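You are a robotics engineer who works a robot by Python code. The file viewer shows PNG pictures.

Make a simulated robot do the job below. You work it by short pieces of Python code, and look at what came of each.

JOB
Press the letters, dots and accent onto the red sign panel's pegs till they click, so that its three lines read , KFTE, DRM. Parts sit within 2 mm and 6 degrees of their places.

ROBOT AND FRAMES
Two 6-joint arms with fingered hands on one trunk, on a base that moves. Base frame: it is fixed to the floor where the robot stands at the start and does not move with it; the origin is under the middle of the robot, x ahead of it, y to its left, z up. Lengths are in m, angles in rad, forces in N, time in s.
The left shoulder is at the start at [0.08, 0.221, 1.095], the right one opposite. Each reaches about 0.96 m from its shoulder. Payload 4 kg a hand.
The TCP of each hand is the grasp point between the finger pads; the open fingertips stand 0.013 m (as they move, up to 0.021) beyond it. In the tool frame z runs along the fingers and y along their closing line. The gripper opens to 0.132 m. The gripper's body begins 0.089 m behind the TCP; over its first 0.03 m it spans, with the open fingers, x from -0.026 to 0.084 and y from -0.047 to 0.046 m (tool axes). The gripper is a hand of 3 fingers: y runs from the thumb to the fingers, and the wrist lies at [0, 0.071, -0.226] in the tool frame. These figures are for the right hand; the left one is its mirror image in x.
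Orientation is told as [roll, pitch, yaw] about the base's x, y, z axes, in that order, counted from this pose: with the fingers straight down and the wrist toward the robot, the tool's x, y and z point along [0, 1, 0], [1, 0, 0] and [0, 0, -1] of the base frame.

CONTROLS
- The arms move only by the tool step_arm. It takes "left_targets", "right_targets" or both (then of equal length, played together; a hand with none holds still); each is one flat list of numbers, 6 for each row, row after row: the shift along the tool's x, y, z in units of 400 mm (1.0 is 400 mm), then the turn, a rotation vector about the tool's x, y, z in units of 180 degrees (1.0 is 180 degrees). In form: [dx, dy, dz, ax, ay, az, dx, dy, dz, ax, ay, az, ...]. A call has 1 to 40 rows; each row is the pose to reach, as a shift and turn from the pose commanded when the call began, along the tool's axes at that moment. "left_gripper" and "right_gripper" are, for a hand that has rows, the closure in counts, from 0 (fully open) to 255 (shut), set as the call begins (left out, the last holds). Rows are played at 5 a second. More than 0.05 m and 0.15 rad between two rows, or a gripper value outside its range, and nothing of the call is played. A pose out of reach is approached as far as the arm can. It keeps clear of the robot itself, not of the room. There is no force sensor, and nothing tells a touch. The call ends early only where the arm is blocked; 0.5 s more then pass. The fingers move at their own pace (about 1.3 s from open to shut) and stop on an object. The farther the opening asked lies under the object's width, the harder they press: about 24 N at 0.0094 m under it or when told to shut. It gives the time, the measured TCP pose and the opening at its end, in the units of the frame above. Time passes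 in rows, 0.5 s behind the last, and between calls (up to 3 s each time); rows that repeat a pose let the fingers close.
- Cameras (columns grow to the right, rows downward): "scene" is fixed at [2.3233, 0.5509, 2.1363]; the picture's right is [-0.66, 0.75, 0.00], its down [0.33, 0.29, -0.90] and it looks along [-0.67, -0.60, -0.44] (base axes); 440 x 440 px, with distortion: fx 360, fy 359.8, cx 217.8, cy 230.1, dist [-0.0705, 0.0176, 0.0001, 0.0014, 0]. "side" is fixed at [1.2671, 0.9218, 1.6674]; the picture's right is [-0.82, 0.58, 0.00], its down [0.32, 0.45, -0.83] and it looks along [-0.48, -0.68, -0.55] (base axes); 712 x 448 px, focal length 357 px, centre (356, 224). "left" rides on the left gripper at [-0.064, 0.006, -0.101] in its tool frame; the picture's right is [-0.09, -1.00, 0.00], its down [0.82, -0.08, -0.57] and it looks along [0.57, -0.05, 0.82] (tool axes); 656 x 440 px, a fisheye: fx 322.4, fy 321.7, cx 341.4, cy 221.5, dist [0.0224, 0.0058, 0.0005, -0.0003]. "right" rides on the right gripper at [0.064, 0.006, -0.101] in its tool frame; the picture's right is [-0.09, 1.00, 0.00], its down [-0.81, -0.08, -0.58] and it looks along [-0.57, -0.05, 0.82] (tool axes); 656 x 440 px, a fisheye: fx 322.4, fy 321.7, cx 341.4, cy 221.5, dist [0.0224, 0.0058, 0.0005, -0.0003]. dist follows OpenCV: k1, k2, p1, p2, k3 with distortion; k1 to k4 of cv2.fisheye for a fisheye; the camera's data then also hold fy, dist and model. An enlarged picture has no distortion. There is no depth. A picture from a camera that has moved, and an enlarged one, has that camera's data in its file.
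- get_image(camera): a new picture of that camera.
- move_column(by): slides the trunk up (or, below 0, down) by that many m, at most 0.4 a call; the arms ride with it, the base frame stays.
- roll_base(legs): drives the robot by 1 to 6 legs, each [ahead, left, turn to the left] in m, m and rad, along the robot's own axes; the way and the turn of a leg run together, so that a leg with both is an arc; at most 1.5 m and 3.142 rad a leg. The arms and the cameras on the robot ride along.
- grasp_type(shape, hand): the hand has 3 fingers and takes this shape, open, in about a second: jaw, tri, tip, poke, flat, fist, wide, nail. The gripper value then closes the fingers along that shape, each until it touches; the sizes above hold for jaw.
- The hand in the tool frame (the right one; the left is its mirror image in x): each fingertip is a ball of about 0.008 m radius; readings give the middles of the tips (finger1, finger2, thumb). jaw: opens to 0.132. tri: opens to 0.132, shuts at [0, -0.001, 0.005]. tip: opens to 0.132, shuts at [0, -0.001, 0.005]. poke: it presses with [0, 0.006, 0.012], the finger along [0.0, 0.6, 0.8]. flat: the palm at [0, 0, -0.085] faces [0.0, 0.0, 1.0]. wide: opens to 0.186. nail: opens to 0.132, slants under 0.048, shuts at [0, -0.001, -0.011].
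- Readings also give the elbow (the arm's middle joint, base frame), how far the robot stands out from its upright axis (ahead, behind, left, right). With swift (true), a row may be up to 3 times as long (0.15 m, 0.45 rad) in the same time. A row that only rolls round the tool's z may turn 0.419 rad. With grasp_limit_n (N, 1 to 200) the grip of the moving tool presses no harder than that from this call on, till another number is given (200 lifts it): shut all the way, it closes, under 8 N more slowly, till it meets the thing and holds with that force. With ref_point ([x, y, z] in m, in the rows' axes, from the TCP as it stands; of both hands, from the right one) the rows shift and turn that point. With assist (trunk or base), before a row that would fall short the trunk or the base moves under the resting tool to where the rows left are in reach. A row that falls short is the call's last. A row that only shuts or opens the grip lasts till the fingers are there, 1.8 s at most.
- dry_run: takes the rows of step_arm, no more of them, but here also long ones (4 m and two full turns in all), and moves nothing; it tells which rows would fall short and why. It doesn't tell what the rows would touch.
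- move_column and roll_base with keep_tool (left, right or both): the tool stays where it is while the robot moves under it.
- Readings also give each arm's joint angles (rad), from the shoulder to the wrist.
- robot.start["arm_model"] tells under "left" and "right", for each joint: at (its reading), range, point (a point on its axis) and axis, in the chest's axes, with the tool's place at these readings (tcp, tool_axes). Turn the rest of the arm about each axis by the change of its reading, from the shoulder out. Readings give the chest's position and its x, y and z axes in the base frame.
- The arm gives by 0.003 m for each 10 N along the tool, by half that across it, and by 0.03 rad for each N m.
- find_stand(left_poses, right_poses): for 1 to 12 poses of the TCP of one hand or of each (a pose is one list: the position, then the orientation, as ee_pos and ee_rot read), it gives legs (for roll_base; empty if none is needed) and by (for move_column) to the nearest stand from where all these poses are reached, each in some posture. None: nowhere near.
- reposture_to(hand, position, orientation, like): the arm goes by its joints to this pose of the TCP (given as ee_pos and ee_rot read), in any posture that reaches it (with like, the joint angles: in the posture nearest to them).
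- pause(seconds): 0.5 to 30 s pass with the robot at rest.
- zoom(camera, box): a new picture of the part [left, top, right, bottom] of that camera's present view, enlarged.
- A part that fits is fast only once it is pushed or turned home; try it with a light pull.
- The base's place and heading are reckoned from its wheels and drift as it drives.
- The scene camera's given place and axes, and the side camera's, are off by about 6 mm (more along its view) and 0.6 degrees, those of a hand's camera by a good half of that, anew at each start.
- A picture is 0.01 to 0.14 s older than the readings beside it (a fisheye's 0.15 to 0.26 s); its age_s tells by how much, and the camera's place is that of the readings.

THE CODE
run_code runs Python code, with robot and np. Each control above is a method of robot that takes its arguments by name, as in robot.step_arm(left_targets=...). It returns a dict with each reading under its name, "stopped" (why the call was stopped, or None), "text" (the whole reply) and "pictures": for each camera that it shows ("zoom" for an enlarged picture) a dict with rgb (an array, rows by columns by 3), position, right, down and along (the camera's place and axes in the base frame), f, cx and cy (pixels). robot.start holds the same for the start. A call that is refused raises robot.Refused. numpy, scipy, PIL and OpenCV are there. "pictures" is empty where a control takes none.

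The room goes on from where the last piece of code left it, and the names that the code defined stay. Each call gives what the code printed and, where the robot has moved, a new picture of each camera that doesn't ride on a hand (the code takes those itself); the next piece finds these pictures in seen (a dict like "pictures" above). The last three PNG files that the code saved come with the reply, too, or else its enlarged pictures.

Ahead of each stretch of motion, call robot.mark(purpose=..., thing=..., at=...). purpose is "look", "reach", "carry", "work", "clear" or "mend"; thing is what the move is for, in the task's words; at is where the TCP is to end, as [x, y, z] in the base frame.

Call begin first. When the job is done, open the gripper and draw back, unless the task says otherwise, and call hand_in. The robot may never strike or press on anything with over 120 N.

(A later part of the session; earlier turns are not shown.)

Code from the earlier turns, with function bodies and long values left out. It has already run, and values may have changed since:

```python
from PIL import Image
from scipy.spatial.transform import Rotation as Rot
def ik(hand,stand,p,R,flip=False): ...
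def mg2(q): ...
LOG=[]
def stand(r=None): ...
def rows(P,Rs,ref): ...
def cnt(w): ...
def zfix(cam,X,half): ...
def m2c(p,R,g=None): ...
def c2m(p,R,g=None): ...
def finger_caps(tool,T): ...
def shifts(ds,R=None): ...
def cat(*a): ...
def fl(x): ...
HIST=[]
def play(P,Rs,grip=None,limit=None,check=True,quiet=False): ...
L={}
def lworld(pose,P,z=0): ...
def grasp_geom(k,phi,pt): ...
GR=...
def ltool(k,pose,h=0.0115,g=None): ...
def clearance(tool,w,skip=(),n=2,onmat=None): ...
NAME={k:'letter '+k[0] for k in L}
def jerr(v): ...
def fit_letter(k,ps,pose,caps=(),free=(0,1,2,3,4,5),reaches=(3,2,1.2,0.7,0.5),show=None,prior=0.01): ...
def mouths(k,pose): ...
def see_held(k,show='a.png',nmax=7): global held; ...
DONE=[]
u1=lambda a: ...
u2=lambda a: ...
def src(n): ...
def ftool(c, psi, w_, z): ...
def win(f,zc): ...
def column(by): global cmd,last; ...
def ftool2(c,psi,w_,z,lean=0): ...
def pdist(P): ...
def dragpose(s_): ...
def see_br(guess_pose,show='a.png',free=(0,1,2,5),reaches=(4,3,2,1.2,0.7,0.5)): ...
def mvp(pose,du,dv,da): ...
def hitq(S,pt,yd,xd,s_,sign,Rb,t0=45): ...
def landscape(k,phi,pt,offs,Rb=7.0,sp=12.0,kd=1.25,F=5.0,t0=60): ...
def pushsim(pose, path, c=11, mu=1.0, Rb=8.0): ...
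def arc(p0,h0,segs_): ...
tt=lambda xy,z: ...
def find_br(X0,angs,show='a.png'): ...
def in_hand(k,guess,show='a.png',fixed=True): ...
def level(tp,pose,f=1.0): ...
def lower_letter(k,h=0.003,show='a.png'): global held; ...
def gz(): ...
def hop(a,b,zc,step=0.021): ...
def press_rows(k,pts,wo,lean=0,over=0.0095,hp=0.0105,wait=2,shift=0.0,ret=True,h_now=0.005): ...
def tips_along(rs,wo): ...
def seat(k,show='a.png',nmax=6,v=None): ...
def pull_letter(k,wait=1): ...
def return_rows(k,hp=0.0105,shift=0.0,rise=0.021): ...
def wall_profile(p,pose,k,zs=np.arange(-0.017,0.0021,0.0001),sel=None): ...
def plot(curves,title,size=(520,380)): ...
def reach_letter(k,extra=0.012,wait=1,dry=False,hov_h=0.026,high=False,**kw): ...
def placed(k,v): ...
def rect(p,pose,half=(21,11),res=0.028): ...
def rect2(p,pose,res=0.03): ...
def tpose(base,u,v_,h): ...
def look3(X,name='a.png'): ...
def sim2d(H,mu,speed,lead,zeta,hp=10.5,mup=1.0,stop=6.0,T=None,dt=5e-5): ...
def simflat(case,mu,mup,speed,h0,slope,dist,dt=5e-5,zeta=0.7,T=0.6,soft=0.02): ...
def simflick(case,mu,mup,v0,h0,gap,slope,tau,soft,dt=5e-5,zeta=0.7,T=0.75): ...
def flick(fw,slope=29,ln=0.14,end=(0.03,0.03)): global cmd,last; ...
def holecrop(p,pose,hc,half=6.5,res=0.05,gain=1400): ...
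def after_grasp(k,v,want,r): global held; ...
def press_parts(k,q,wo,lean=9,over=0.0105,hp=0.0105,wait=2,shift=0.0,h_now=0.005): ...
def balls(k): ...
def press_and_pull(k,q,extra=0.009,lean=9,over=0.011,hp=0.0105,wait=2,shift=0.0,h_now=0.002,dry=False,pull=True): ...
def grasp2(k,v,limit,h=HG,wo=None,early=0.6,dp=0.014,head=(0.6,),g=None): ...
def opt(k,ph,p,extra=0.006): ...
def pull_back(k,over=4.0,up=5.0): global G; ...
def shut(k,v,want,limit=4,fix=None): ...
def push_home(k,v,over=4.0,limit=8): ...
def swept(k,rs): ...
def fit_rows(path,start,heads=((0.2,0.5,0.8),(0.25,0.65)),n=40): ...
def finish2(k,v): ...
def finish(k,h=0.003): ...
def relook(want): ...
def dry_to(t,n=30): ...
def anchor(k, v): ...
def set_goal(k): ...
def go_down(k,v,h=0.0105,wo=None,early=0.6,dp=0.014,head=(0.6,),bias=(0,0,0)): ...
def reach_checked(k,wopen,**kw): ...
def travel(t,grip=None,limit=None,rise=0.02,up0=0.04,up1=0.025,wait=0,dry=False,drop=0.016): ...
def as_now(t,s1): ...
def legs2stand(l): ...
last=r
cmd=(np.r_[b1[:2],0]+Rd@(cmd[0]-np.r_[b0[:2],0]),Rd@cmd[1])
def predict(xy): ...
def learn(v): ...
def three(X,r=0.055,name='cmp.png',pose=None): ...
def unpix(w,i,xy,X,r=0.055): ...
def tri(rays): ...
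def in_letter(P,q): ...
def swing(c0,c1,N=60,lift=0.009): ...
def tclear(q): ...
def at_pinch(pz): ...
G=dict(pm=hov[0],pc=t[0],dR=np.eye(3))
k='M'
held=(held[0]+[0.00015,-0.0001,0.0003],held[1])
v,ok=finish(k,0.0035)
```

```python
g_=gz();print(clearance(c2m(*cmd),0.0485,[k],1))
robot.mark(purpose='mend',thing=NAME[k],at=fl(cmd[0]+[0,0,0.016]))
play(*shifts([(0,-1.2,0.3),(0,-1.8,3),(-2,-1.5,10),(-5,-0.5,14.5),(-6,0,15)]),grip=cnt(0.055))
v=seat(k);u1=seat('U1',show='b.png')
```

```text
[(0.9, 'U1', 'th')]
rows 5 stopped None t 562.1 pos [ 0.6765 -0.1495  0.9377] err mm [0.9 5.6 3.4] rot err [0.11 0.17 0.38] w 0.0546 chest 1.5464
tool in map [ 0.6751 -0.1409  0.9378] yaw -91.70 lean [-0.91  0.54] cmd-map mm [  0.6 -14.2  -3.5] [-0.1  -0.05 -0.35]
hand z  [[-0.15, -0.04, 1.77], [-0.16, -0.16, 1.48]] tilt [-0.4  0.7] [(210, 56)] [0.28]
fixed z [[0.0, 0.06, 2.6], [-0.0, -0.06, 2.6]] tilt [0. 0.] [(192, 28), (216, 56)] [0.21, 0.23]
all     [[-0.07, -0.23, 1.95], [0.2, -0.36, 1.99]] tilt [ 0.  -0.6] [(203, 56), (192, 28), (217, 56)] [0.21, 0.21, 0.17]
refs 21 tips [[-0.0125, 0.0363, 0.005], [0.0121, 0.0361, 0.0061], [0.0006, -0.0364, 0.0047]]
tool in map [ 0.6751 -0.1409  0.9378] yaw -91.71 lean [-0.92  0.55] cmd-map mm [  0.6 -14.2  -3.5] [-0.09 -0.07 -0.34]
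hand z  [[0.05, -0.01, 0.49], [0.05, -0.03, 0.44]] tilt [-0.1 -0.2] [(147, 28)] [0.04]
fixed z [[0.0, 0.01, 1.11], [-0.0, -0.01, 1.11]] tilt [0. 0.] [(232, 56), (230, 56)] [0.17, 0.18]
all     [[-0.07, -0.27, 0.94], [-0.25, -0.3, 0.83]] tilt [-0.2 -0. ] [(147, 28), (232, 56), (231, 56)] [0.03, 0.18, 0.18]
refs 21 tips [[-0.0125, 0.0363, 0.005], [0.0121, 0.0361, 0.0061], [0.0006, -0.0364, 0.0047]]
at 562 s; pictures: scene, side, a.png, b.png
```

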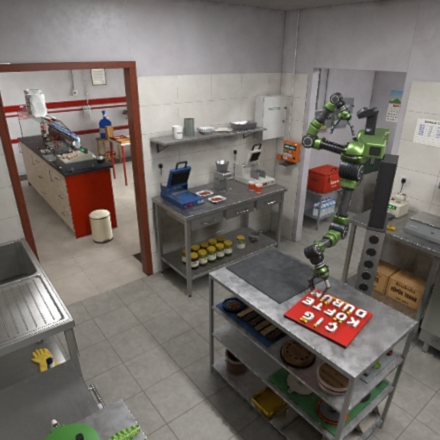

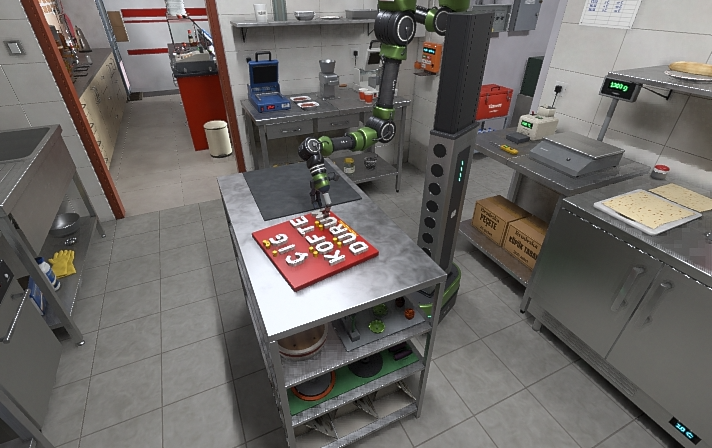

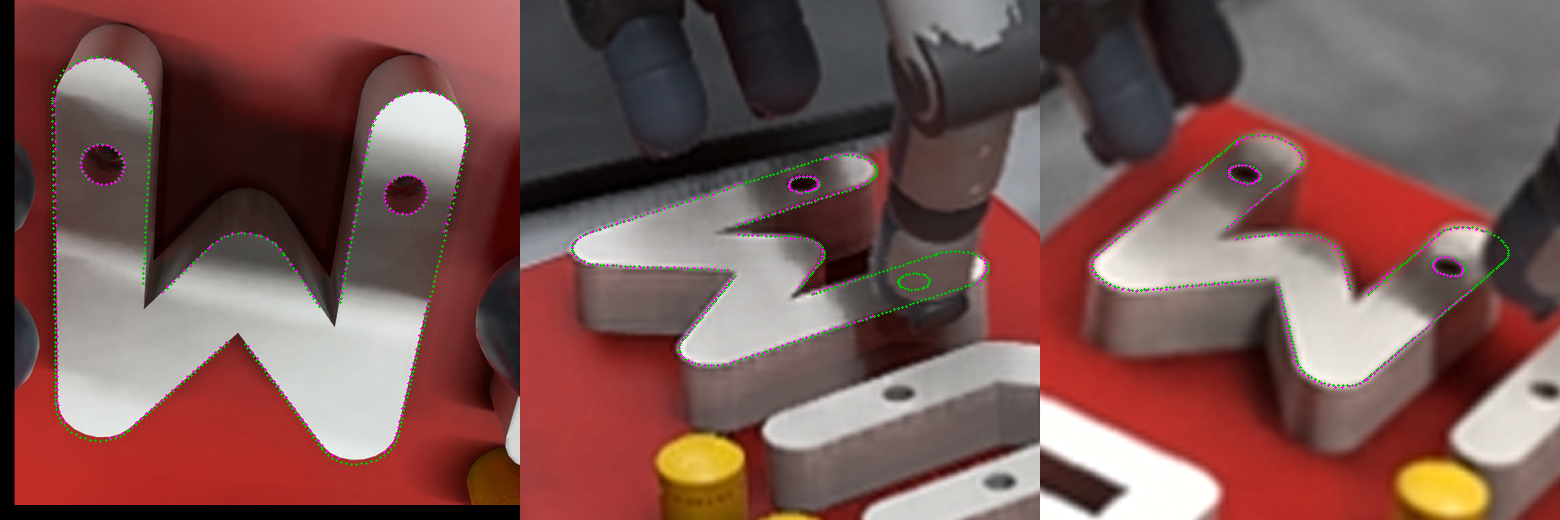

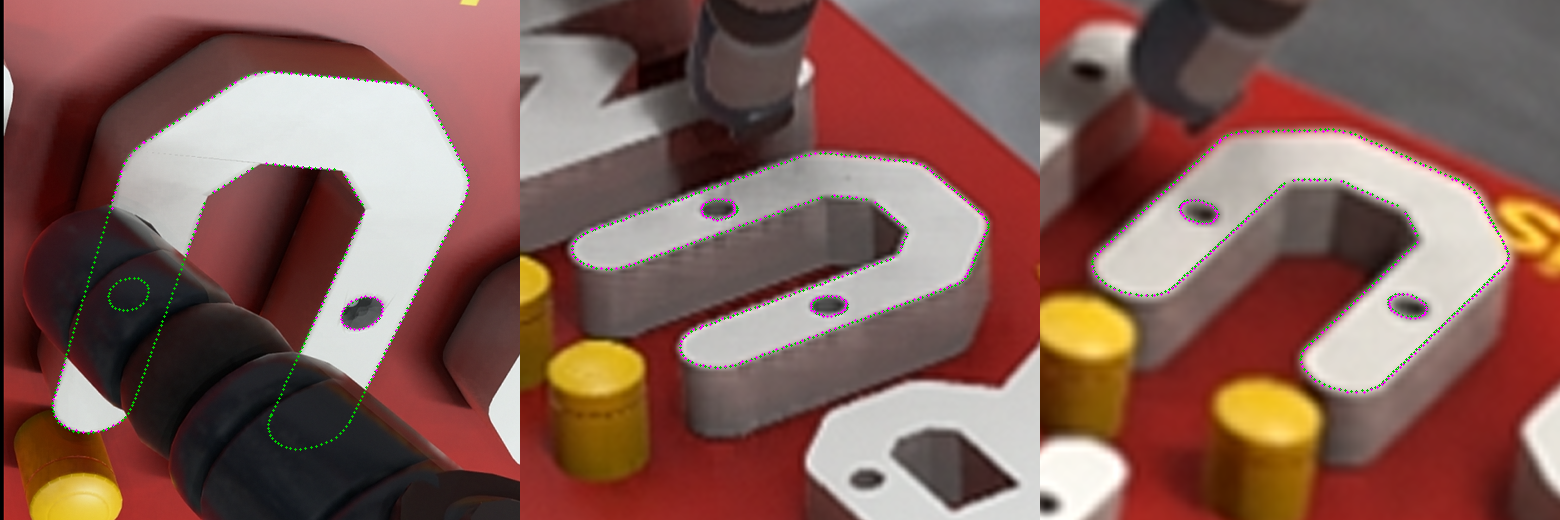

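```python
v=seat('M')
print(cmd[0],c2m(*cmd)[0],G)
print({k:v['r'][k] for k in v['r'] if k not in('pictures','text')})
```

```text
tool in map [ 0.6751 -0.1409  0.9378] yaw -91.71 lean [-0.92  0.55] cmd-map mm [  0.6 -14.2  -3.5] [-0.1  -0.07 -0.35]
hand z  [[-0.16, 0.07, 1.76], [-0.16, -0.05, 1.79]] tilt [0.1 0.7] [(214, 56)] [0.27]
fixed z [[0.0, 0.06, 2.6], [-0.0, -0.06, 2.6]] tilt [0. 0.] [(191, 28), (216, 56)] [0.21, 0.23]
all     [[-0.06, -0.19, 1.97], [0.22, -0.32, 2.02]] tilt [ 0.1 -0.6] [(203, 56), (192, 28), (216, 56)] [0.21, 0.21, 0.18]
refs 22 tips [[-0.0125, 0.0363, 0.005], [0.0121, 0.0361, 0.0061], [0.0006, -0.0364, 0.0047]]
[ 0.6756 -0.1551  0.9343] [ 0.6751 -0.1409  0.9378] {'pm': array([ 0.6751, -0.1409,  0.9378]), 'pc': array([ 0.6756, -0.1551,  0.9343]), 'dR': array([[ 1.    ,  0.006 , -0.0011],
       [-0.006 ,  1.    ,  0.0017],
       [ 0.0011, -0.0017,  1.    ]])}
{'stopped': None, 'clock': 562.1, 'left_ee_pos': [0.6765, -0.1495, 0.9377], 'left_ee_rot': [-0.011, -0.016, -1.6], 'left_gripper_width': 0.0546, 'left_shape': 'jaw', 'left_fingertips': [[-0.0125, 0.0363, 0.005], [0.0121, 0.0361, 0.0061], [0.0006, -0.0364, 0.0047]], 'left_joint angles': [1.333, 0.037, 0.0, 1.62, -0.682, -1.613, -1.667], 'left_elbow': [0.3303, -0.2197, 1.1728], 'right_ee_pos': [-0.1376, -0.4865, 1.6738], 'right_ee_rot': [0.0, 0.003, -1.316], 'right_gripper_width': 0.1321, 'right_shape': 'jaw', 'right_fingertips': [[0.0119, 0.0744, 0.0051], [-0.0122, 0.074, 0.0046], [-0.0001, -0.0752, 0.004]], 'right_joint angles': [0.134, 1.59, 0.0, 2.124, 0.091, 1.873, -0.075], 'right_elbow': [-0.1026, -0.7041, 1.5925], "left joints allow a turn about the tool's z of": [1.222, -0.698], 'trunk travel left (down, up)': [-0.799, 0.041], 'robot x, y, heading': [0.0463, -0.2008, -1.317], 'stands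 out': [0.529, 0.29, 0.663, 0.326], 'chest position': [0.0477, -0.2019, 1.5464], 'chest axes': [[0.2529, -0.9675, -0.0018], [0.9675, 0.2529, -0.0005], [0.001, -0.0016, 1.0]]}
at 562 s; pictures: a.png
```

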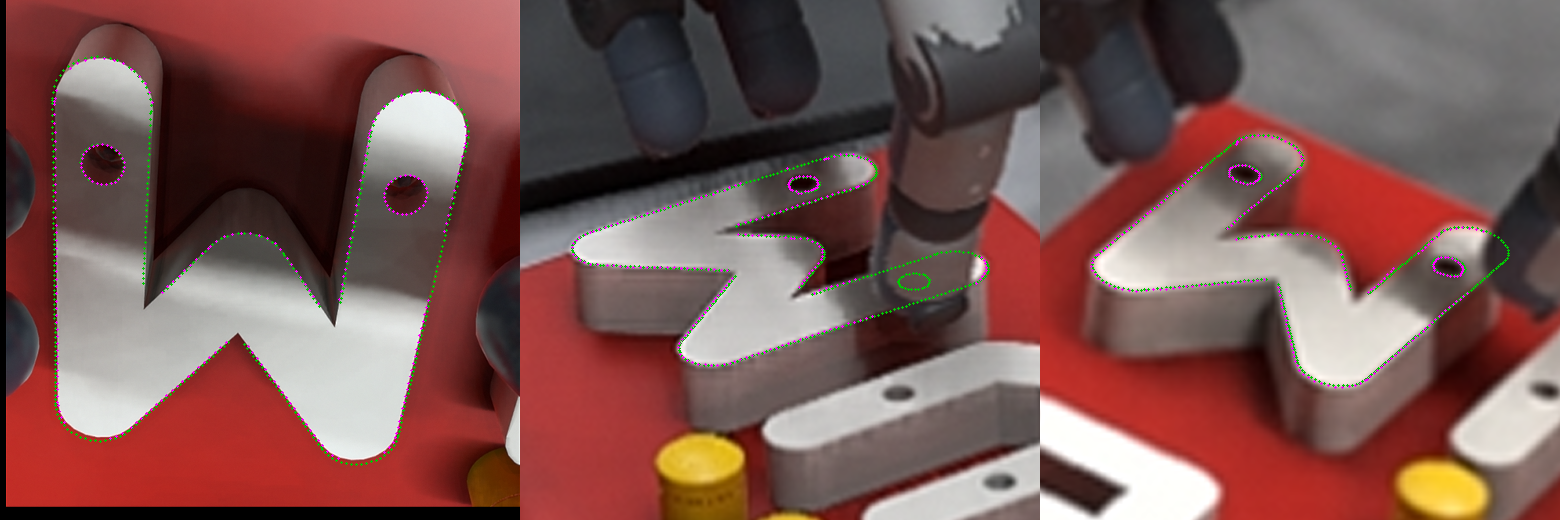

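```python
print(L['M']['nodes'],L['M']['ed'],L['M']['holes'],L['M']['goal'],GR['M'])
for h in HIST[-9:]:
    print('t',h[3]);print(((h[0]-h[0][0])*1000).round(1).tolist(),h[0][0])
for l in LOG[-9:]:
    print(l[0][0],((l[1]-l[0][0])*1000).round(1),l[4])
for vv in (-19,-20.5,-22,-24):
    g=grasp_geom('M',-90,(20,vv));print(vv,g)
    t=ltool('M',L['M']['goal'],h=0.0105,g=g)
    for ex in (0.004,0.008,0.012):
        print(ex,clearance(t,g['w']+ex,[],3))
```

```text
[[-20.0481 -25.7957]
 [-19.8411  22.1852]
 [  0.0478  -3.8871]
 [ 20.054  -25.8913]
 [ 20.105   22.029 ]] [[0 1]
 [1 2]
 [2 4]
 [4 3]] [[ 19.9045 -17.9135]
 [-19.8512 -17.8489]] (array([ 0.6839, -0.1419,  0.9182]), array([[-0.0216,  0.9998,  0.    ],
       [-0.9998, -0.0216,  0.    ],
       [ 0.    ,  0.    ,  1.    ]])) {'phi': -90, 'c': array([ 0.575, -1.5  ]), 'w': np.float64(0.05095000000000296), 'ang': (0, 0, 0), 'df': np.float64(0.0)}
t 551.6
[[0.0, 0.0, 0.0], [1.0, 1.5, 21.3], [8.3, 11.7, 30.3], [16.8, 23.7, 35.7], [24.9, 35.1, 39.4], [33.0, 46.5, 42.3], [41.5, 58.6, 44.8], [50.0, 70.6, 46.8], [58.9, 83.1, 48.6], [67.8, 95.7, 50.0], [76.8, 108.4, 51.2], [85.7, 120.9, 52.2], [94.5, 133.3, 52.8], [103.1, 145.5, 53.3], [111.5, 157.4, 53.5], [119.6, 168.7, 53.5], [127.2, 179.5, 53.3], [134.5, 189.8, 52.8], [141.9, 200.2, 52.1], [149.3, 210.7, 50.9], [157.1, 221.6, 49.1], [163.1, 230.1, 46.8], [167.2, 235.9, 44.1], [169.5, 239.1, 38.8], [169.5, 239.1, 30.6], [169.5, 239.1, 26.1], [169.5, 239.1, 24.1], [169.5, 239.1, 23.5], [169.5, 239.1, 23.4]] [ 0.5128 -0.3968  0.9107]
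t 552.9
[[0.0, 0.0, 0.0], [0.0, 0.2, -2.4], [0.0, 0.2, -6.3], [0.0, 0.2, -11.1], [0.0, 0.2, -13.8], [0.0, 0.2, -14.3]] [ 0.6825 -0.1563  0.9325]
t 554.0
[[0.0, 0.0, 0.0], [-0.2, 0.1, -2.2], [-0.2, 0.1, -5.0], [-0.2, 0.1, -6.2]] [ 0.6821 -0.1559  0.9161]
t 555.6
[[0.0, 0.0, 0.0], [0.0, 0.0, 3.4], [0.0, 0.0, 6.1], [0.0, 0.0, 7.4], [0.0, 0.0, 7.6]] [ 0.6819 -0.1558  0.9123]
t 556.8
[[0.0, 0.0, 0.0], [0.0, 0.0, 6.0], [0.0, 0.0, 9.0], [0.0, 0.0, 9.3], [0.0, 0.0, 9.3]] [ 0.6819 -0.1558  0.9239]
t 558.2
[[0.0, 0.0, 0.0], [-0.0, 0.1, -2.2], [-0.0, 0.1, -6.0], [-0.0, 0.1, -10.4], [-0.0, 0.1, -13.0], [-0.0, 0.1, -13.4]] [ 0.6818 -0.155   0.9318]
t 559.2
[[0.0, 0.0, 0.0], [-0.0, -0.1, -2.5], [-0.0, -0.1, -5.3], [-0.0, -0.1, -6.5]] [ 0.6817 -0.155   0.9158]
t 560.7
[[0.0, 0.0, 0.0], [0.0, 0.0, 3.4], [0.0, 0.0, 6.1], [0.0, 0.0, 7.4], [0.0, 0.0, 7.6]] [ 0.6816 -0.1551  0.9117]
t 562.1
[[0.0, 0.0, 0.0], [0.0, -0.6, 2.7], [-2.0, -0.3, 9.7], [-5.0, 0.7, 14.2], [-6.0, 1.2, 14.7]] [ 0.6816 -0.1563  0.9196]
[ 0.6822 -0.1576  0.9341] [1.7 4.3 2.6] [0.0469, -0.2026, 1.5477]
[ 0.6826 -0.1561  0.9182] [0.4 4.2 4.7] [0.0468, -0.2026, 1.5477]
[ 0.6819 -0.1558  0.9099] [1.5 3.7 8.7] [0.0469, -0.2034, 1.5474]
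[ 0.6819 -0.1558  0.9199] [1.2 5.7 4. ] [0.048, -0.2036, 1.5477]
[ 0.6819 -0.1558  0.9332] [2.  5.1 3.3] [0.048, -0.2035, 1.5477]
[ 0.6818 -0.1549  0.9184] [1.5 4.9 4.6] [0.0481, -0.2041, 1.5477]
[ 0.6816 -0.1551  0.9093] [0.8 4.6 8.2] [0.0464, -0.2038, 1.546]
[ 0.6816 -0.1551  0.9193] [1.7 5.5 2.4] [0.0479, -0.2021, 1.5464]
[ 0.6756 -0.1551  0.9343] [0.9 5.6 3.4] [0.0477, -0.2019, 1.5464]
-19 {'phi': -90, 'c': array([  0.3125, -19.    ]), 'w': np.float64(0.05062500000000299), 'ang': (-20, 0, 0), 'df': np.float64(-0.8)}
0.004 [(-2.7, 'U1', 'th'), (1.6, 'M', 'f2'), (46.7, ('D', 4), 'th')]
0.008 [(-4.4, 'U1', 'th'), (3.6, 'M', 'f2'), (46.4, ('D', 4), 'th')]
0.012 [(-6.0, 'U1', 'th'), (5.6, 'M', 'f2'), (46.2, ('D', 4), 'th')]
-20.5 {'phi': -90, 'c': array([  0.15, -20.5 ]), 'w': np.float64(0.050300000000002995), 'ang': (-27, 0, 0), 'df': np.float64(-1.5)}
0.004 [(-2.3, 'U1', 'th'), (1.2, 'M', 'f2'), (48.2, ('D', 4), 'th')]
0.008 [(-4.0, 'U1', 'th'), (3.2, 'M', 'f2'), (47.9, ('D', 4), 'th')]
0.012 [(-5.6, 'U1', 'th'), (5.2, 'M', 'f2'), (47.7, ('D', 4), 'th')]
-22 {'phi': -90, 'c': array([ -0.075, -22.   ]), 'w': np.float64(0.049850000000003024), 'ang': (-34, 0, 0), 'df': np.float64(-2.4)}
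0.004 [(-1.8, 'U1', 'th'), (0.8, 'M', 'f2'), (49.6, ('D', 4), 'th')]
0.008 [(-3.4, 'U1', 'th'), (2.8, 'M', 'f2'), (49.4, ('D', 4), 'th')]
0.012 [(-4.9, 'U1', 'th'), (4.8, 'M', 'f2'), (49.2, ('D', 4), 'th')]
-24 {'phi': -90, 'c': array([ -0.4875, -24.    ]), 'w': np.float64(0.04902500000000307), 'ang': (-45, 0, 0), 'df': np.float64(-4.0)}
0.004 [(-0.9, 'U1', 'th'), (-0.0, 'M', 'f2'), (51.6, ('D', 4), 'th')]
0.008 [(-2.3, 'U1', 'th'), (2.0, 'M', 'f2'), (51.4, ('D', 4), 'th')]
0.012 [(-3.7, 'U1', 'th'), (4.0, 'M', 'f2'), (51.2, ('D', 4), 'th')]
at 562 s; pictures: none, as the robot has not moved
```

```python
goal=L['M']['goal'];Rm=ltool('M',goal,0.0105)[1]
def mp(u,v_,dz,g=None):  # dz: nail height over the flush top
    return m2c(lworld(goal,np.array([[u,v_]],float),0.0128+dz)[0],Rm,g)
pts=[mp(0,-10,0.0066),mp(0.5,-12,0.0060),mp(0.5,-12,0.0040),mp(0.5,-12,0.0),mp(0.5,-12,-0.005),mp(0.5,-12,-0.009),mp(0.5,-12,-0.0102),mp(0.5,-12,-0.0096),mp(0.5,-12,-0.002),mp(1.5,-12.5,0.0045),mp(9,-15.5,0.0065),mp(17,-19,0.006),mp(20.5,-20.3,0.0048),mp(21,-20.5,0.0045)]
rs=(np.array([p[0] for p in pts]),[p[1] for p in pts])
print(((rs[0]-cmd[0])*1000).round(1))
for p in (pts[3],pts[-1]): print(clearance(c2m(*p),0.022,['M'],2))
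t=c2m(*mp(21,-20.5,-0.0116));print(t[0],ltool('M',goal,0.0105,dict(phi=-90,c=np.array([21,-20.5])))[0],[clearance(t,w,[],3) for w in (0.018,0.020,0.022)])
print(robot.dry_run(left_targets=rows(*rs,cmd))['text'][:200])
```

```text
[[ -1.1  -0.8  -0.2]
 [ -3.2  -1.3  -0.8]
 [ -3.2  -1.3  -2.8]
 [ -3.2  -1.3  -6.8]
 [ -3.2  -1.3 -11.8]
 [ -3.2  -1.3 -15.8]
 [ -3.2  -1.3 -17. ]
 [ -3.2  -1.3 -16.4]
 [ -3.2  -1.3  -8.8]
 [ -3.7  -2.3  -2.3]
 [ -6.8  -9.7  -0.3]
 [-10.5 -17.6  -0.8]
 [-11.9 -21.1  -2. ]
 [-12.1 -21.6  -2.3]]
[(16.0, 'U1', 'th'), (45.8, ('D', 4), 'th')]
[(35.5, 'U1', 'th'), (63.6, ('D', 4), 'th')]
[ 0.663  -0.1625  0.9194] [ 0.663  -0.1625  0.9194] [[(2.6, 'M', 'th'), (27.5, 'U1', 'th'), (59.4, ('D', 4), 'th')], [(2.6, 'M', 'th'), (26.9, 'U1', 'th'), (59.1, ('D', 4), 'th')], [(2.6, 'M', 'th'), (26.3, 'U1', 'th'), (58.7, ('D', 4), 'th')]]
every row is in reach
left fingertips at the last pose, as now bent (base frame): [[0.652, -0.208, 0.93], [0.676, -0.209, 0.929], [0.665, -0.136, 0.931]]
at 562 s; pictures: scene, side
```

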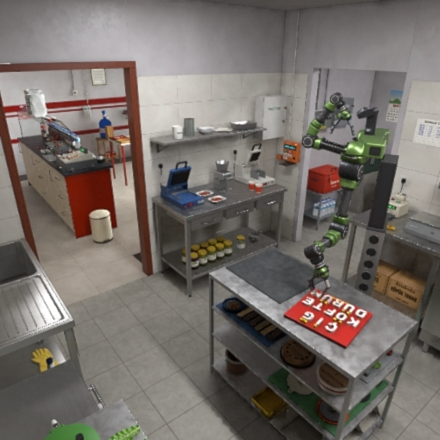

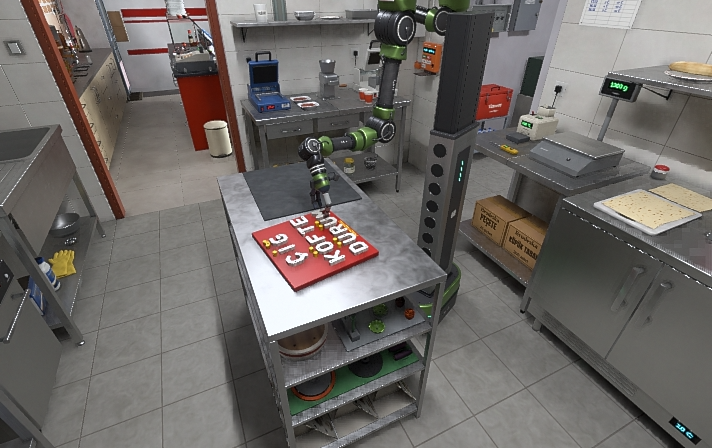

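```python
robot.mark(purpose='work',thing=NAME['M'],at=fl(rs[0][6]))
r=play(*rs,grip=cnt(0.023),limit=200)
v=seat('M')
```

```text
rows 14 stopped None t 565.3 pos [ 0.6652 -0.1724  0.9364] err mm [1.7 4.3 4.4] rot err [-0.08 -0.16  0.37] w 0.0234 chest 1.5464
tool in map [ 0.6635 -0.1632  0.9367] yaw -91.20 lean [-0.16 -0.16] cmd-map mm [  0.  -13.5  -4.8] [ 0.06  0.1  -0.38]
hand z  [[-0.19, 0.16, 0.77], [-0.19, 0.04, 1.04]] tilt [0.4 0.8] [(137, 52)] [0.11]
fixed z [[0.0, 0.06, 1.27], [-0.0, -0.06, 1.27]] tilt [0. 0.] [(216, 52), (226, 56)] [0.2, 0.13]
all     [[-0.26, 0.04, 1.07], [-0.03, -0.08, 1.12]] tilt [ 0.1 -0. ] [(136, 52), (216, 51), (227, 56)] [0.17, 0.2, 0.14]
refs 24 tips [[-0.012, 0.0194, 0.0045], [0.0117, 0.0201, 0.0055], [-0.0001, -0.0216, 0.004]]
at 565 s; pictures: scene, side, a.png
```

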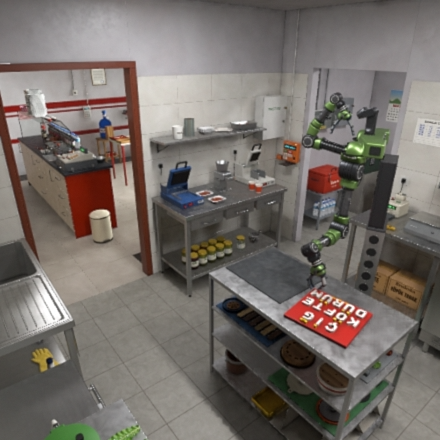

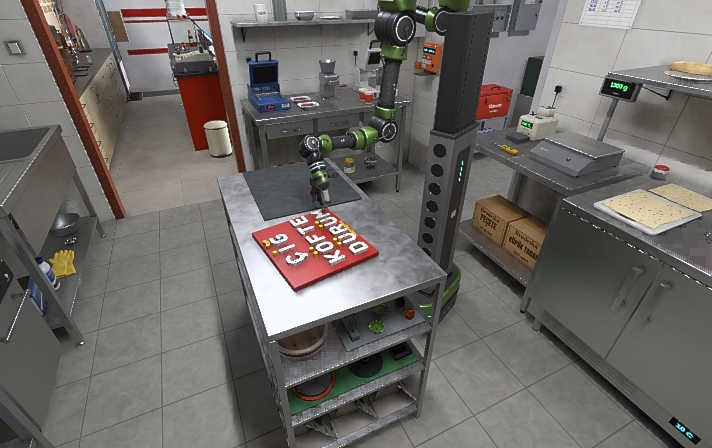

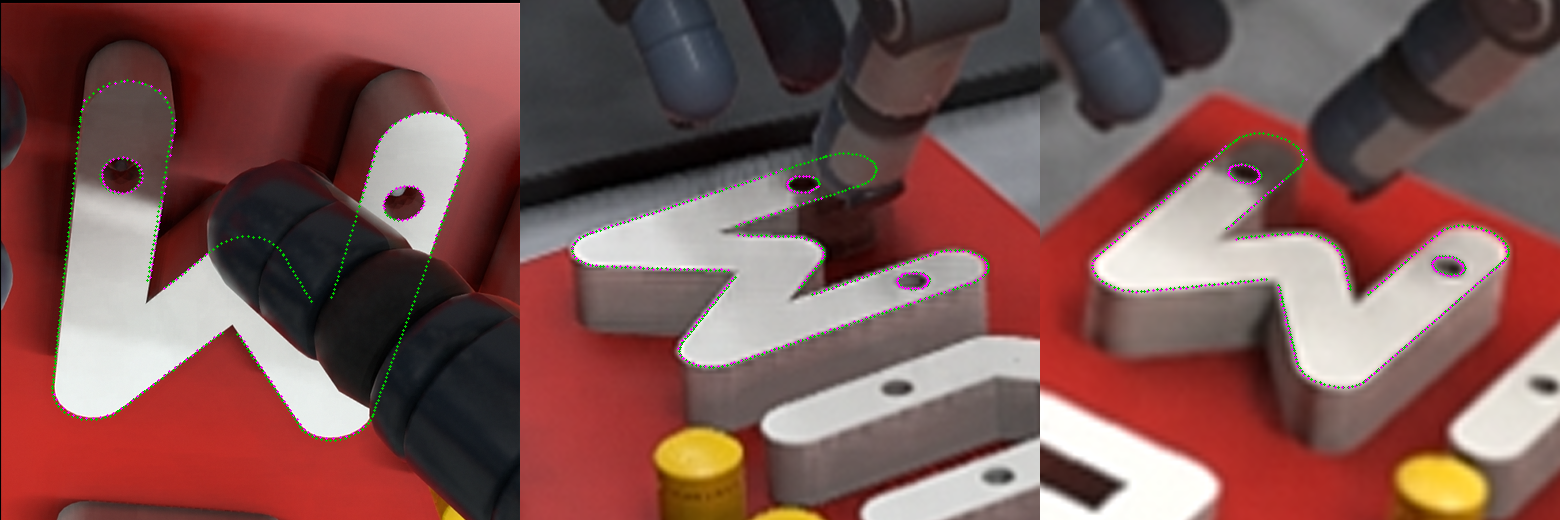

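```python
pts=[mp(21,-20.5,0.0035),mp(21,-20.5,-0.002),mp(21,-20.5,-0.008),mp(21,-20.5,-0.0115),mp(21,-20.5,-0.012)]
rs=(np.array([p[0] for p in pts]),[p[1] for p in pts])
print(((rs[0]-cmd[0])*1000).round(1))
robot.mark(purpose='reach',thing=NAME['M'],at=fl(rs[0][-1]))
r=play(*rs,grip=cnt(0.019),limit=2)
print(r['left_fingertips'])
v=seat('M')
```

```text
[[ -0.5   0.7  -2.2]
 [ -0.5   0.7  -7.7]
 [ -0.5   0.7 -13.7]
 [ -0.5   0.7 -17.2]
 [ -0.5   0.7 -17.7]]
rows 5 stopped None t 566.7 pos [ 0.6643 -0.1709  0.9171] err mm [1.3 5.1 2.8] rot err [-0.24 -0.26  0.4 ] w 0.0198 chest 1.5464
[[-0.0124, 0.0173, 0.0048], [0.0119, 0.0182, 0.0054], [0.0003, -0.0179, 0.0045]]
tool in map [ 0.6624 -0.1618  0.9194] yaw -91.18 lean [-0.21 -0.08] cmd-map mm [  0.6 -14.2  -5.2] [ 0.27  0.18 -0.44]
hand z  [[-0.18, 0.14, 0.64], [-0.18, 0.02, 0.87]] tilt [0.3 0.7] [(137, 28)] [0.15]
fixed z [[0.0, 0.06, 1.25], [-0.0, -0.06, 1.25]] tilt [0. 0.] [(227, 56), (229, 56)] [0.21, 0.12]
all     [[-0.54, 0.13, 1.16], [-0.12, -0.0, 1.14]] tilt [-0.   0.4] [(137, 28), (225, 56), (230, 56)] [0.14, 0.25, 0.12]
refs 20 tips [[-0.0124, 0.0173, 0.0048], [0.0119, 0.0182, 0.0054], [0.0003, -0.0179, 0.0045]]
at 567 s; pictures: scene, side, a.png
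```

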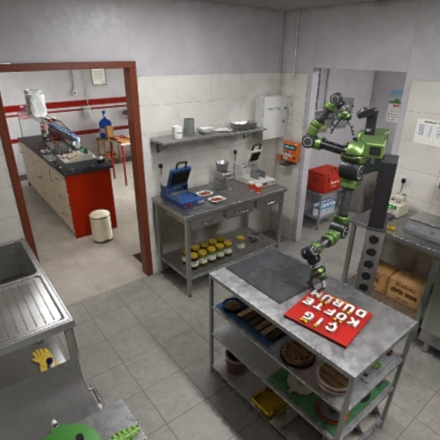

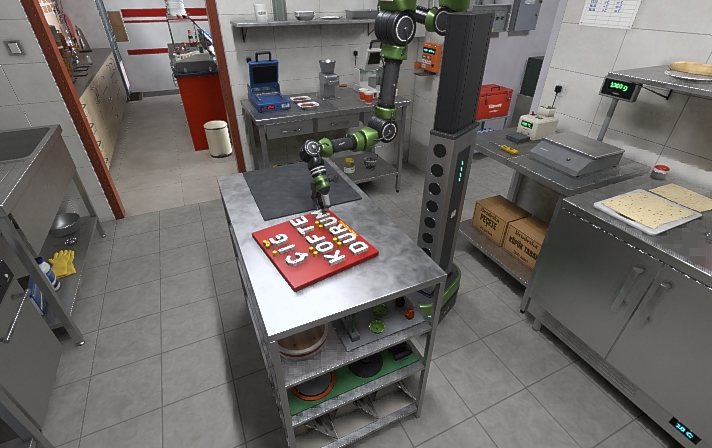

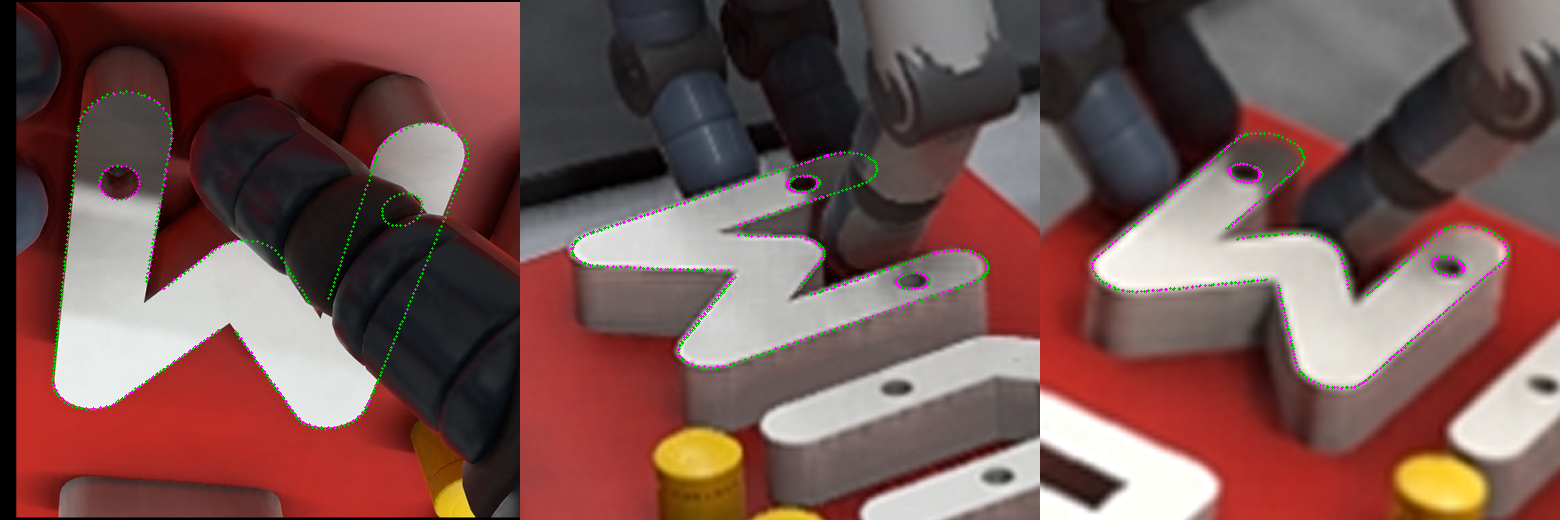

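```python
robot.mark(purpose='work',thing=NAME['M'],at=fl(cmd[0]+[0,0,0.005]))
play(*shifts([(0,0,0)]*2+[(0,0,1.5),(0,0,3.5),(0,0,4.6),(0,0,4.8)]),grip=255,limit=2.5)
v=seat('M');print(last['left_gripper_width'])
```

```text
rows 6 stopped None t 568.6 pos [ 0.6643 -0.1711  0.9225] err mm [1.3 4.9 3.4] rot err [-0.24 -0.26  0.4 ] w 0.0072 chest 1.5464
tool in map [ 0.6623 -0.1624  0.922 ] yaw -91.24 lean [-0.21 -0.05] cmd-map mm [  0.7 -13.6  -3. ] [ 0.28  0.15 -0.38]
hand z  [[-0.13, 0.14, 0.61], [-0.13, 0.02, 0.85]] tilt [0.4 0.5] [(112, 28)] [0.11]
fixed z [[0.0, 0.06, 1.26], [-0.0, -0.06, 1.26]] tilt [0. 0.] [(216, 52), (220, 55)] [0.21, 0.14]
all     [[-0.28, -0.05, 0.97], [-0.11, -0.18, 1.04]] tilt [ 0.1 -0. ] [(113, 27), (217, 50), (219, 55)] [0.18, 0.23, 0.12]
refs 20 tips [[-0.012, 0.0079, 0.005], [0.0122, 0.0124, 0.0061], [0.0001, -0.0142, 0.0043]]
0.0072
at 569 s; pictures: scene, side, a.png
```

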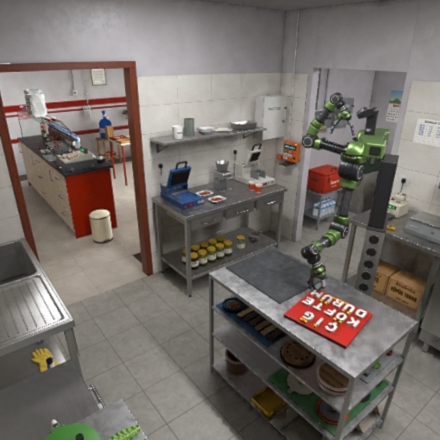

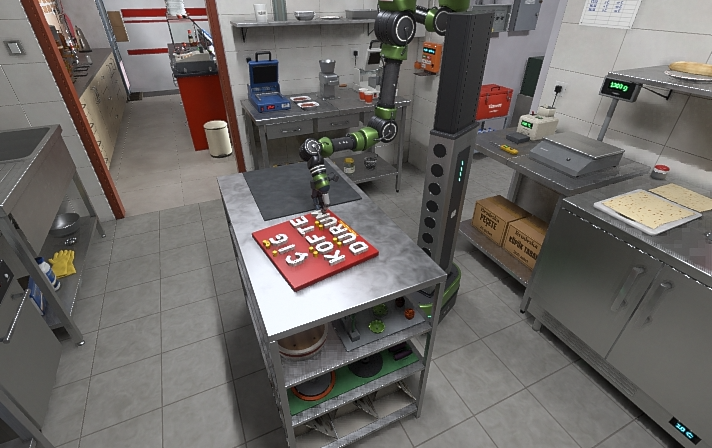

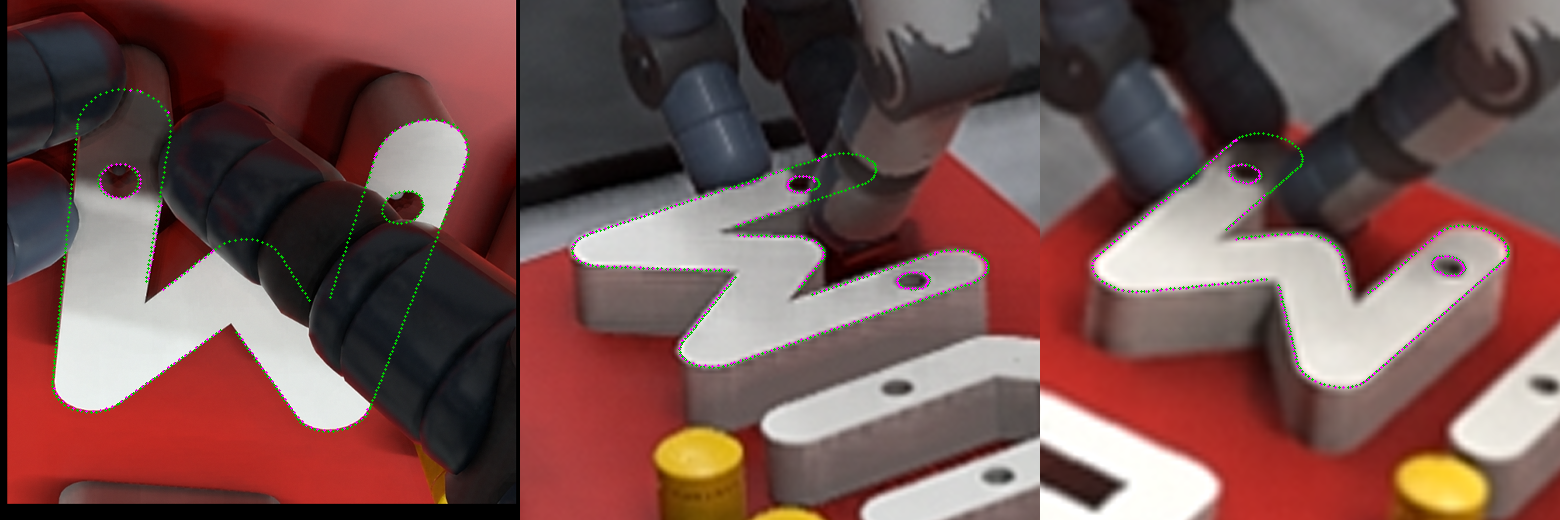

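```python
placed('M',v)
end=cmd[0]+[-0.07,0.0,0.15]
a=shifts([(0,0,0.3),(0,0,3),(0,0,12),(0,0,26),(-1,0,38)])
p0=a[0][-1]
s=np.array([0.06,0.18,0.34,0.52,0.70,0.85,0.95,1.0])
P=np.array([p0+np.array([(end-p0)[0]*x**1.5,0,(end-p0)[2]*(1-(1-x)**1.25)]) for x in s])
b=(P,[cmd[1]]*len(P))
d=robot.dry_run(left_targets=rows(*cat(a,b),cmd));print(d['text'][:200]);print([round(mg2(ik('left',stand(),p,cmd[1])),2) for p in P])
if 'would fall short' not in d['text']:
    robot.mark(purpose='clear',thing=NAME['M'],at=fl(end))
    play(*a,grip=cnt(0.019),limit=200)
    play(*b,grip=0)
    im=robot.get_image(camera='left')['pictures']['left']['rgb'];Image.fromarray(im).resize((1312,880),Image.LANCZOS).save('a.png')
```

```text
every row is in reach
left fingertips at the last pose, as now bent (base frame): [[0.582, -0.18, 1.067], [0.605, -0.185, 1.066], [0.594, -0.158, 1.068]]
[np.float64(0.28), np.float64(0.25), np.float64(0.2), np.float64(0.15), np.float64(0.1), np.float64(0.07), np.float64(0.05), np.float64(0.04)]
rows 5 stopped None t 570.8 pos [ 0.6636 -0.1719  0.9599] err mm [1.6 4.1 2.8] rot err [-0.24 -0.26  0.4 ] w 0.019 chest 1.5464
rows 8 stopped None t 572.9 pos [ 0.5942 -0.1723  1.0732] err mm [1.2 3.7 4.1] rot err [-0.24 -0.32  0.4 ] w 0.1315 chest 1.5474
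at 573 s; pictures: scene, side, a.png
```

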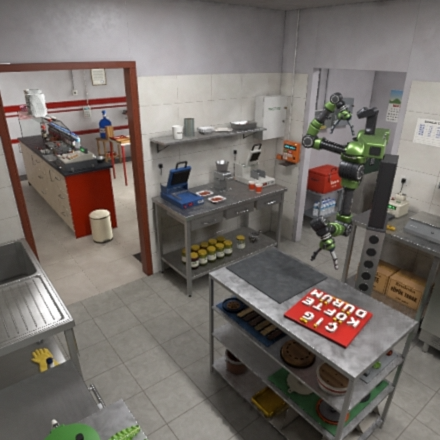

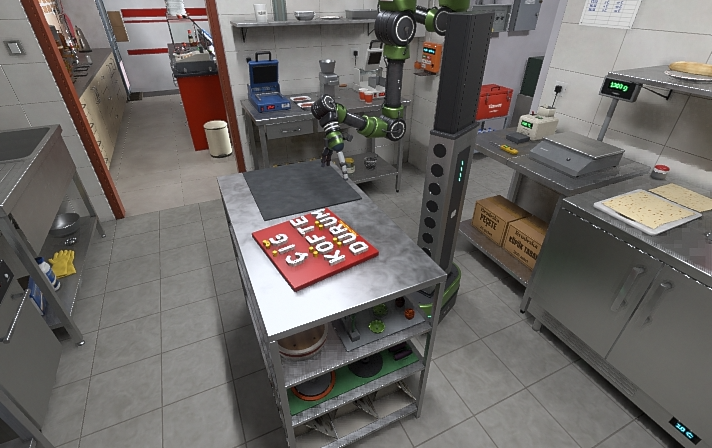

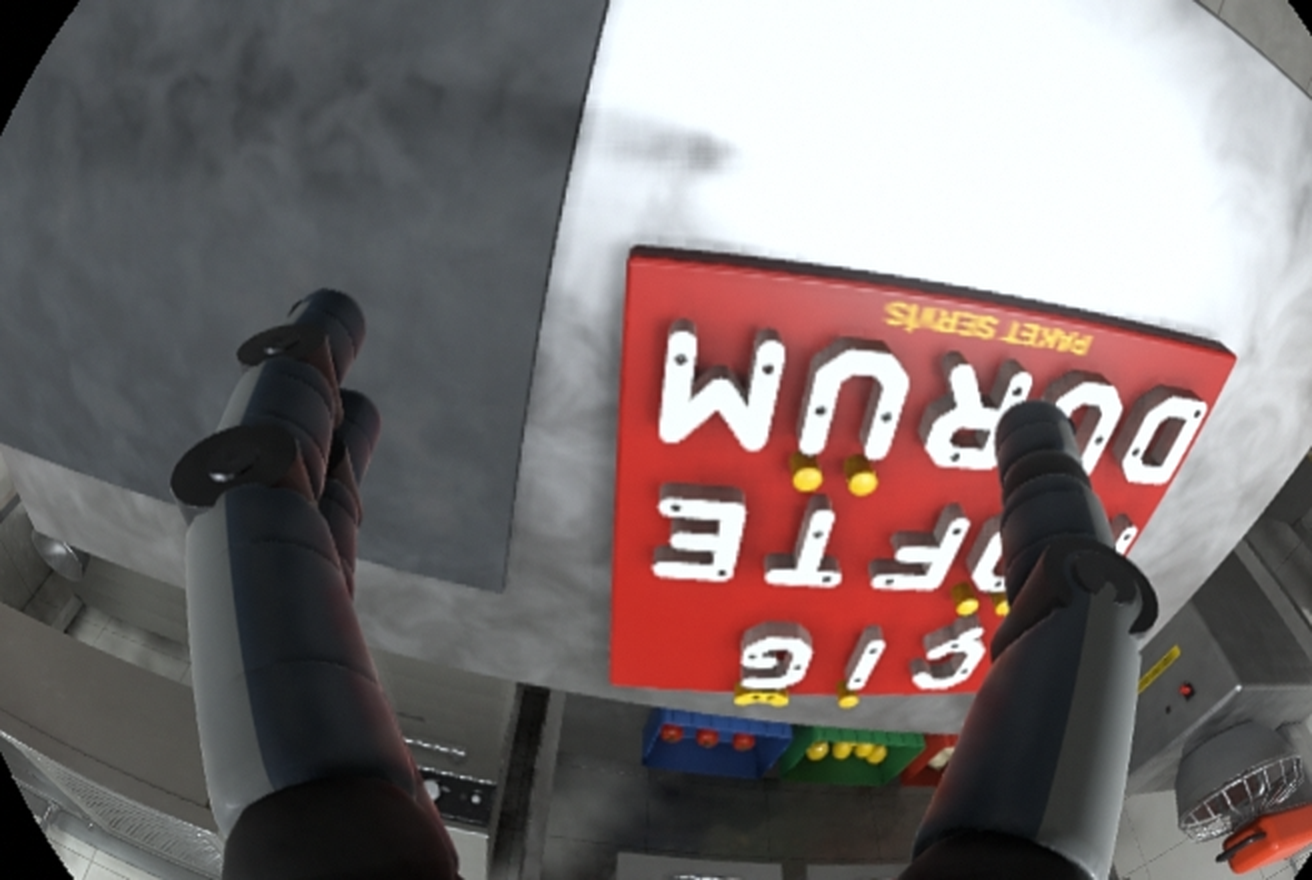

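```python
caps=finger_caps(c2m(*cmd),last['left_fingertips'])
print(DONE,list(L.keys()))
for k in DONE:
    if k not in L or 'goal' not in L[k]: print('skip',k);continue
    try:
        g=L[k]['goal'];ps=[zfix('side',g[0],37),zfix('scene',g[0],36)]
        pose,info=fit_letter(k,ps,(g[0]+[0,0,0.0005],g[1]),caps,free=(2,),show=None,reaches=(2,1.5,1,0.6,0.5))
        m=mouths(k,pose)
        pose2,info2=fit_letter(k,ps,(g[0]+[0,0,0.0005],g[1]),caps,free=(0,1,2,5),show=None,reaches=(2,1.5,1,0.6,0.5))
        print(k,'z',m[:,2].round(2),info['res'],'| free xy',((pose2[0]-g[0])*1000).round(1),'yaw',round(float(np.degrees(Rot.from_matrix(pose2[1]@g[1].T).as_rotvec()[2])),1))
    except Exception as e: print(k,'err',e)
a=robot.zoom(camera='side',box=[235,195,395,296])['pictures']['zoom']['rgb'];Image.fromarray(a).resize((1424,896),Image.LANCZOS).save('a.png')
b=robot.zoom(camera='scene',box=[278,268,380,370])['pictures']['zoom']['rgb'];Image.fromarray(b).resize((1000,1000),Image.LANCZOS).rotate(180).save('b.png')
```

```text
['O', 'br', 'C', 'I', 'G', 'F', 'R', 'K', 'E', 'U2', 'D', 'U1', 'T', 'M'] ['D', 'U2', 'R', 'U1', 'M', 'K', 'O', 'F', 'T', 'E', 'C', 'I', 'G', 'br']
O z [1.14 1.14] [0.18, 0.22] | free xy [ 0.3 -0.1  1.2] yaw -0.5
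br z [1.21 1.21] [0.19, 0.27] | free xy [ 0.  -0.6  0.9] yaw -0.6
C z [1.28 1.28] [0.17, 0.27] | free xy [ 0.1 -0.4  1. ] yaw -0.2
I z [1.35 1.35] [0.16, 0.12] | free xy [0.3 0.  1.4] yaw -0.3
G z [1.3 1.3] [0.2, 0.23] | free xy [ 0.1 -0.5  1.1] yaw 0.1
F z [1.09 1.09] [0.14, 0.2] | free xy [ 0.  -0.4  0.9] yaw -0.0
R z [1.18 1.18] [0.19, 0.22] | free xy [0.4 0.  1.3] yaw 0.2
K z [1.24 1.24] [0.18, 0.27] | free xy [ 0.3 -0.1  1.3] yaw -0.0
E z [1.03 1.03] [0.16, 0.21] | free xy [-0.  -0.7  0.8] yaw 0.1
U2 z [0.97 0.97] [0.16, 0.24] | free xy [0.7 0.6 1.5] yaw 0.1
D z [1.01 1.01] [0.16, 0.29] | free xy [0.5 0.3 1.4] yaw -0.0
U1 z [1.15 1.15] [0.18, 0.18] | free xy [0.4 0.2 1.4] yaw 0.3
T z [1.18 1.18] [0.2, 0.18] | free xy [ 0.3 -0.1  1.2] yaw 0.1
M z [1.21 1.21] [0.21, 0.13] | free xy [ 0.4 -0.1  1.3] yaw -0.5
at 573 s; pictures: a.png, b.png
```

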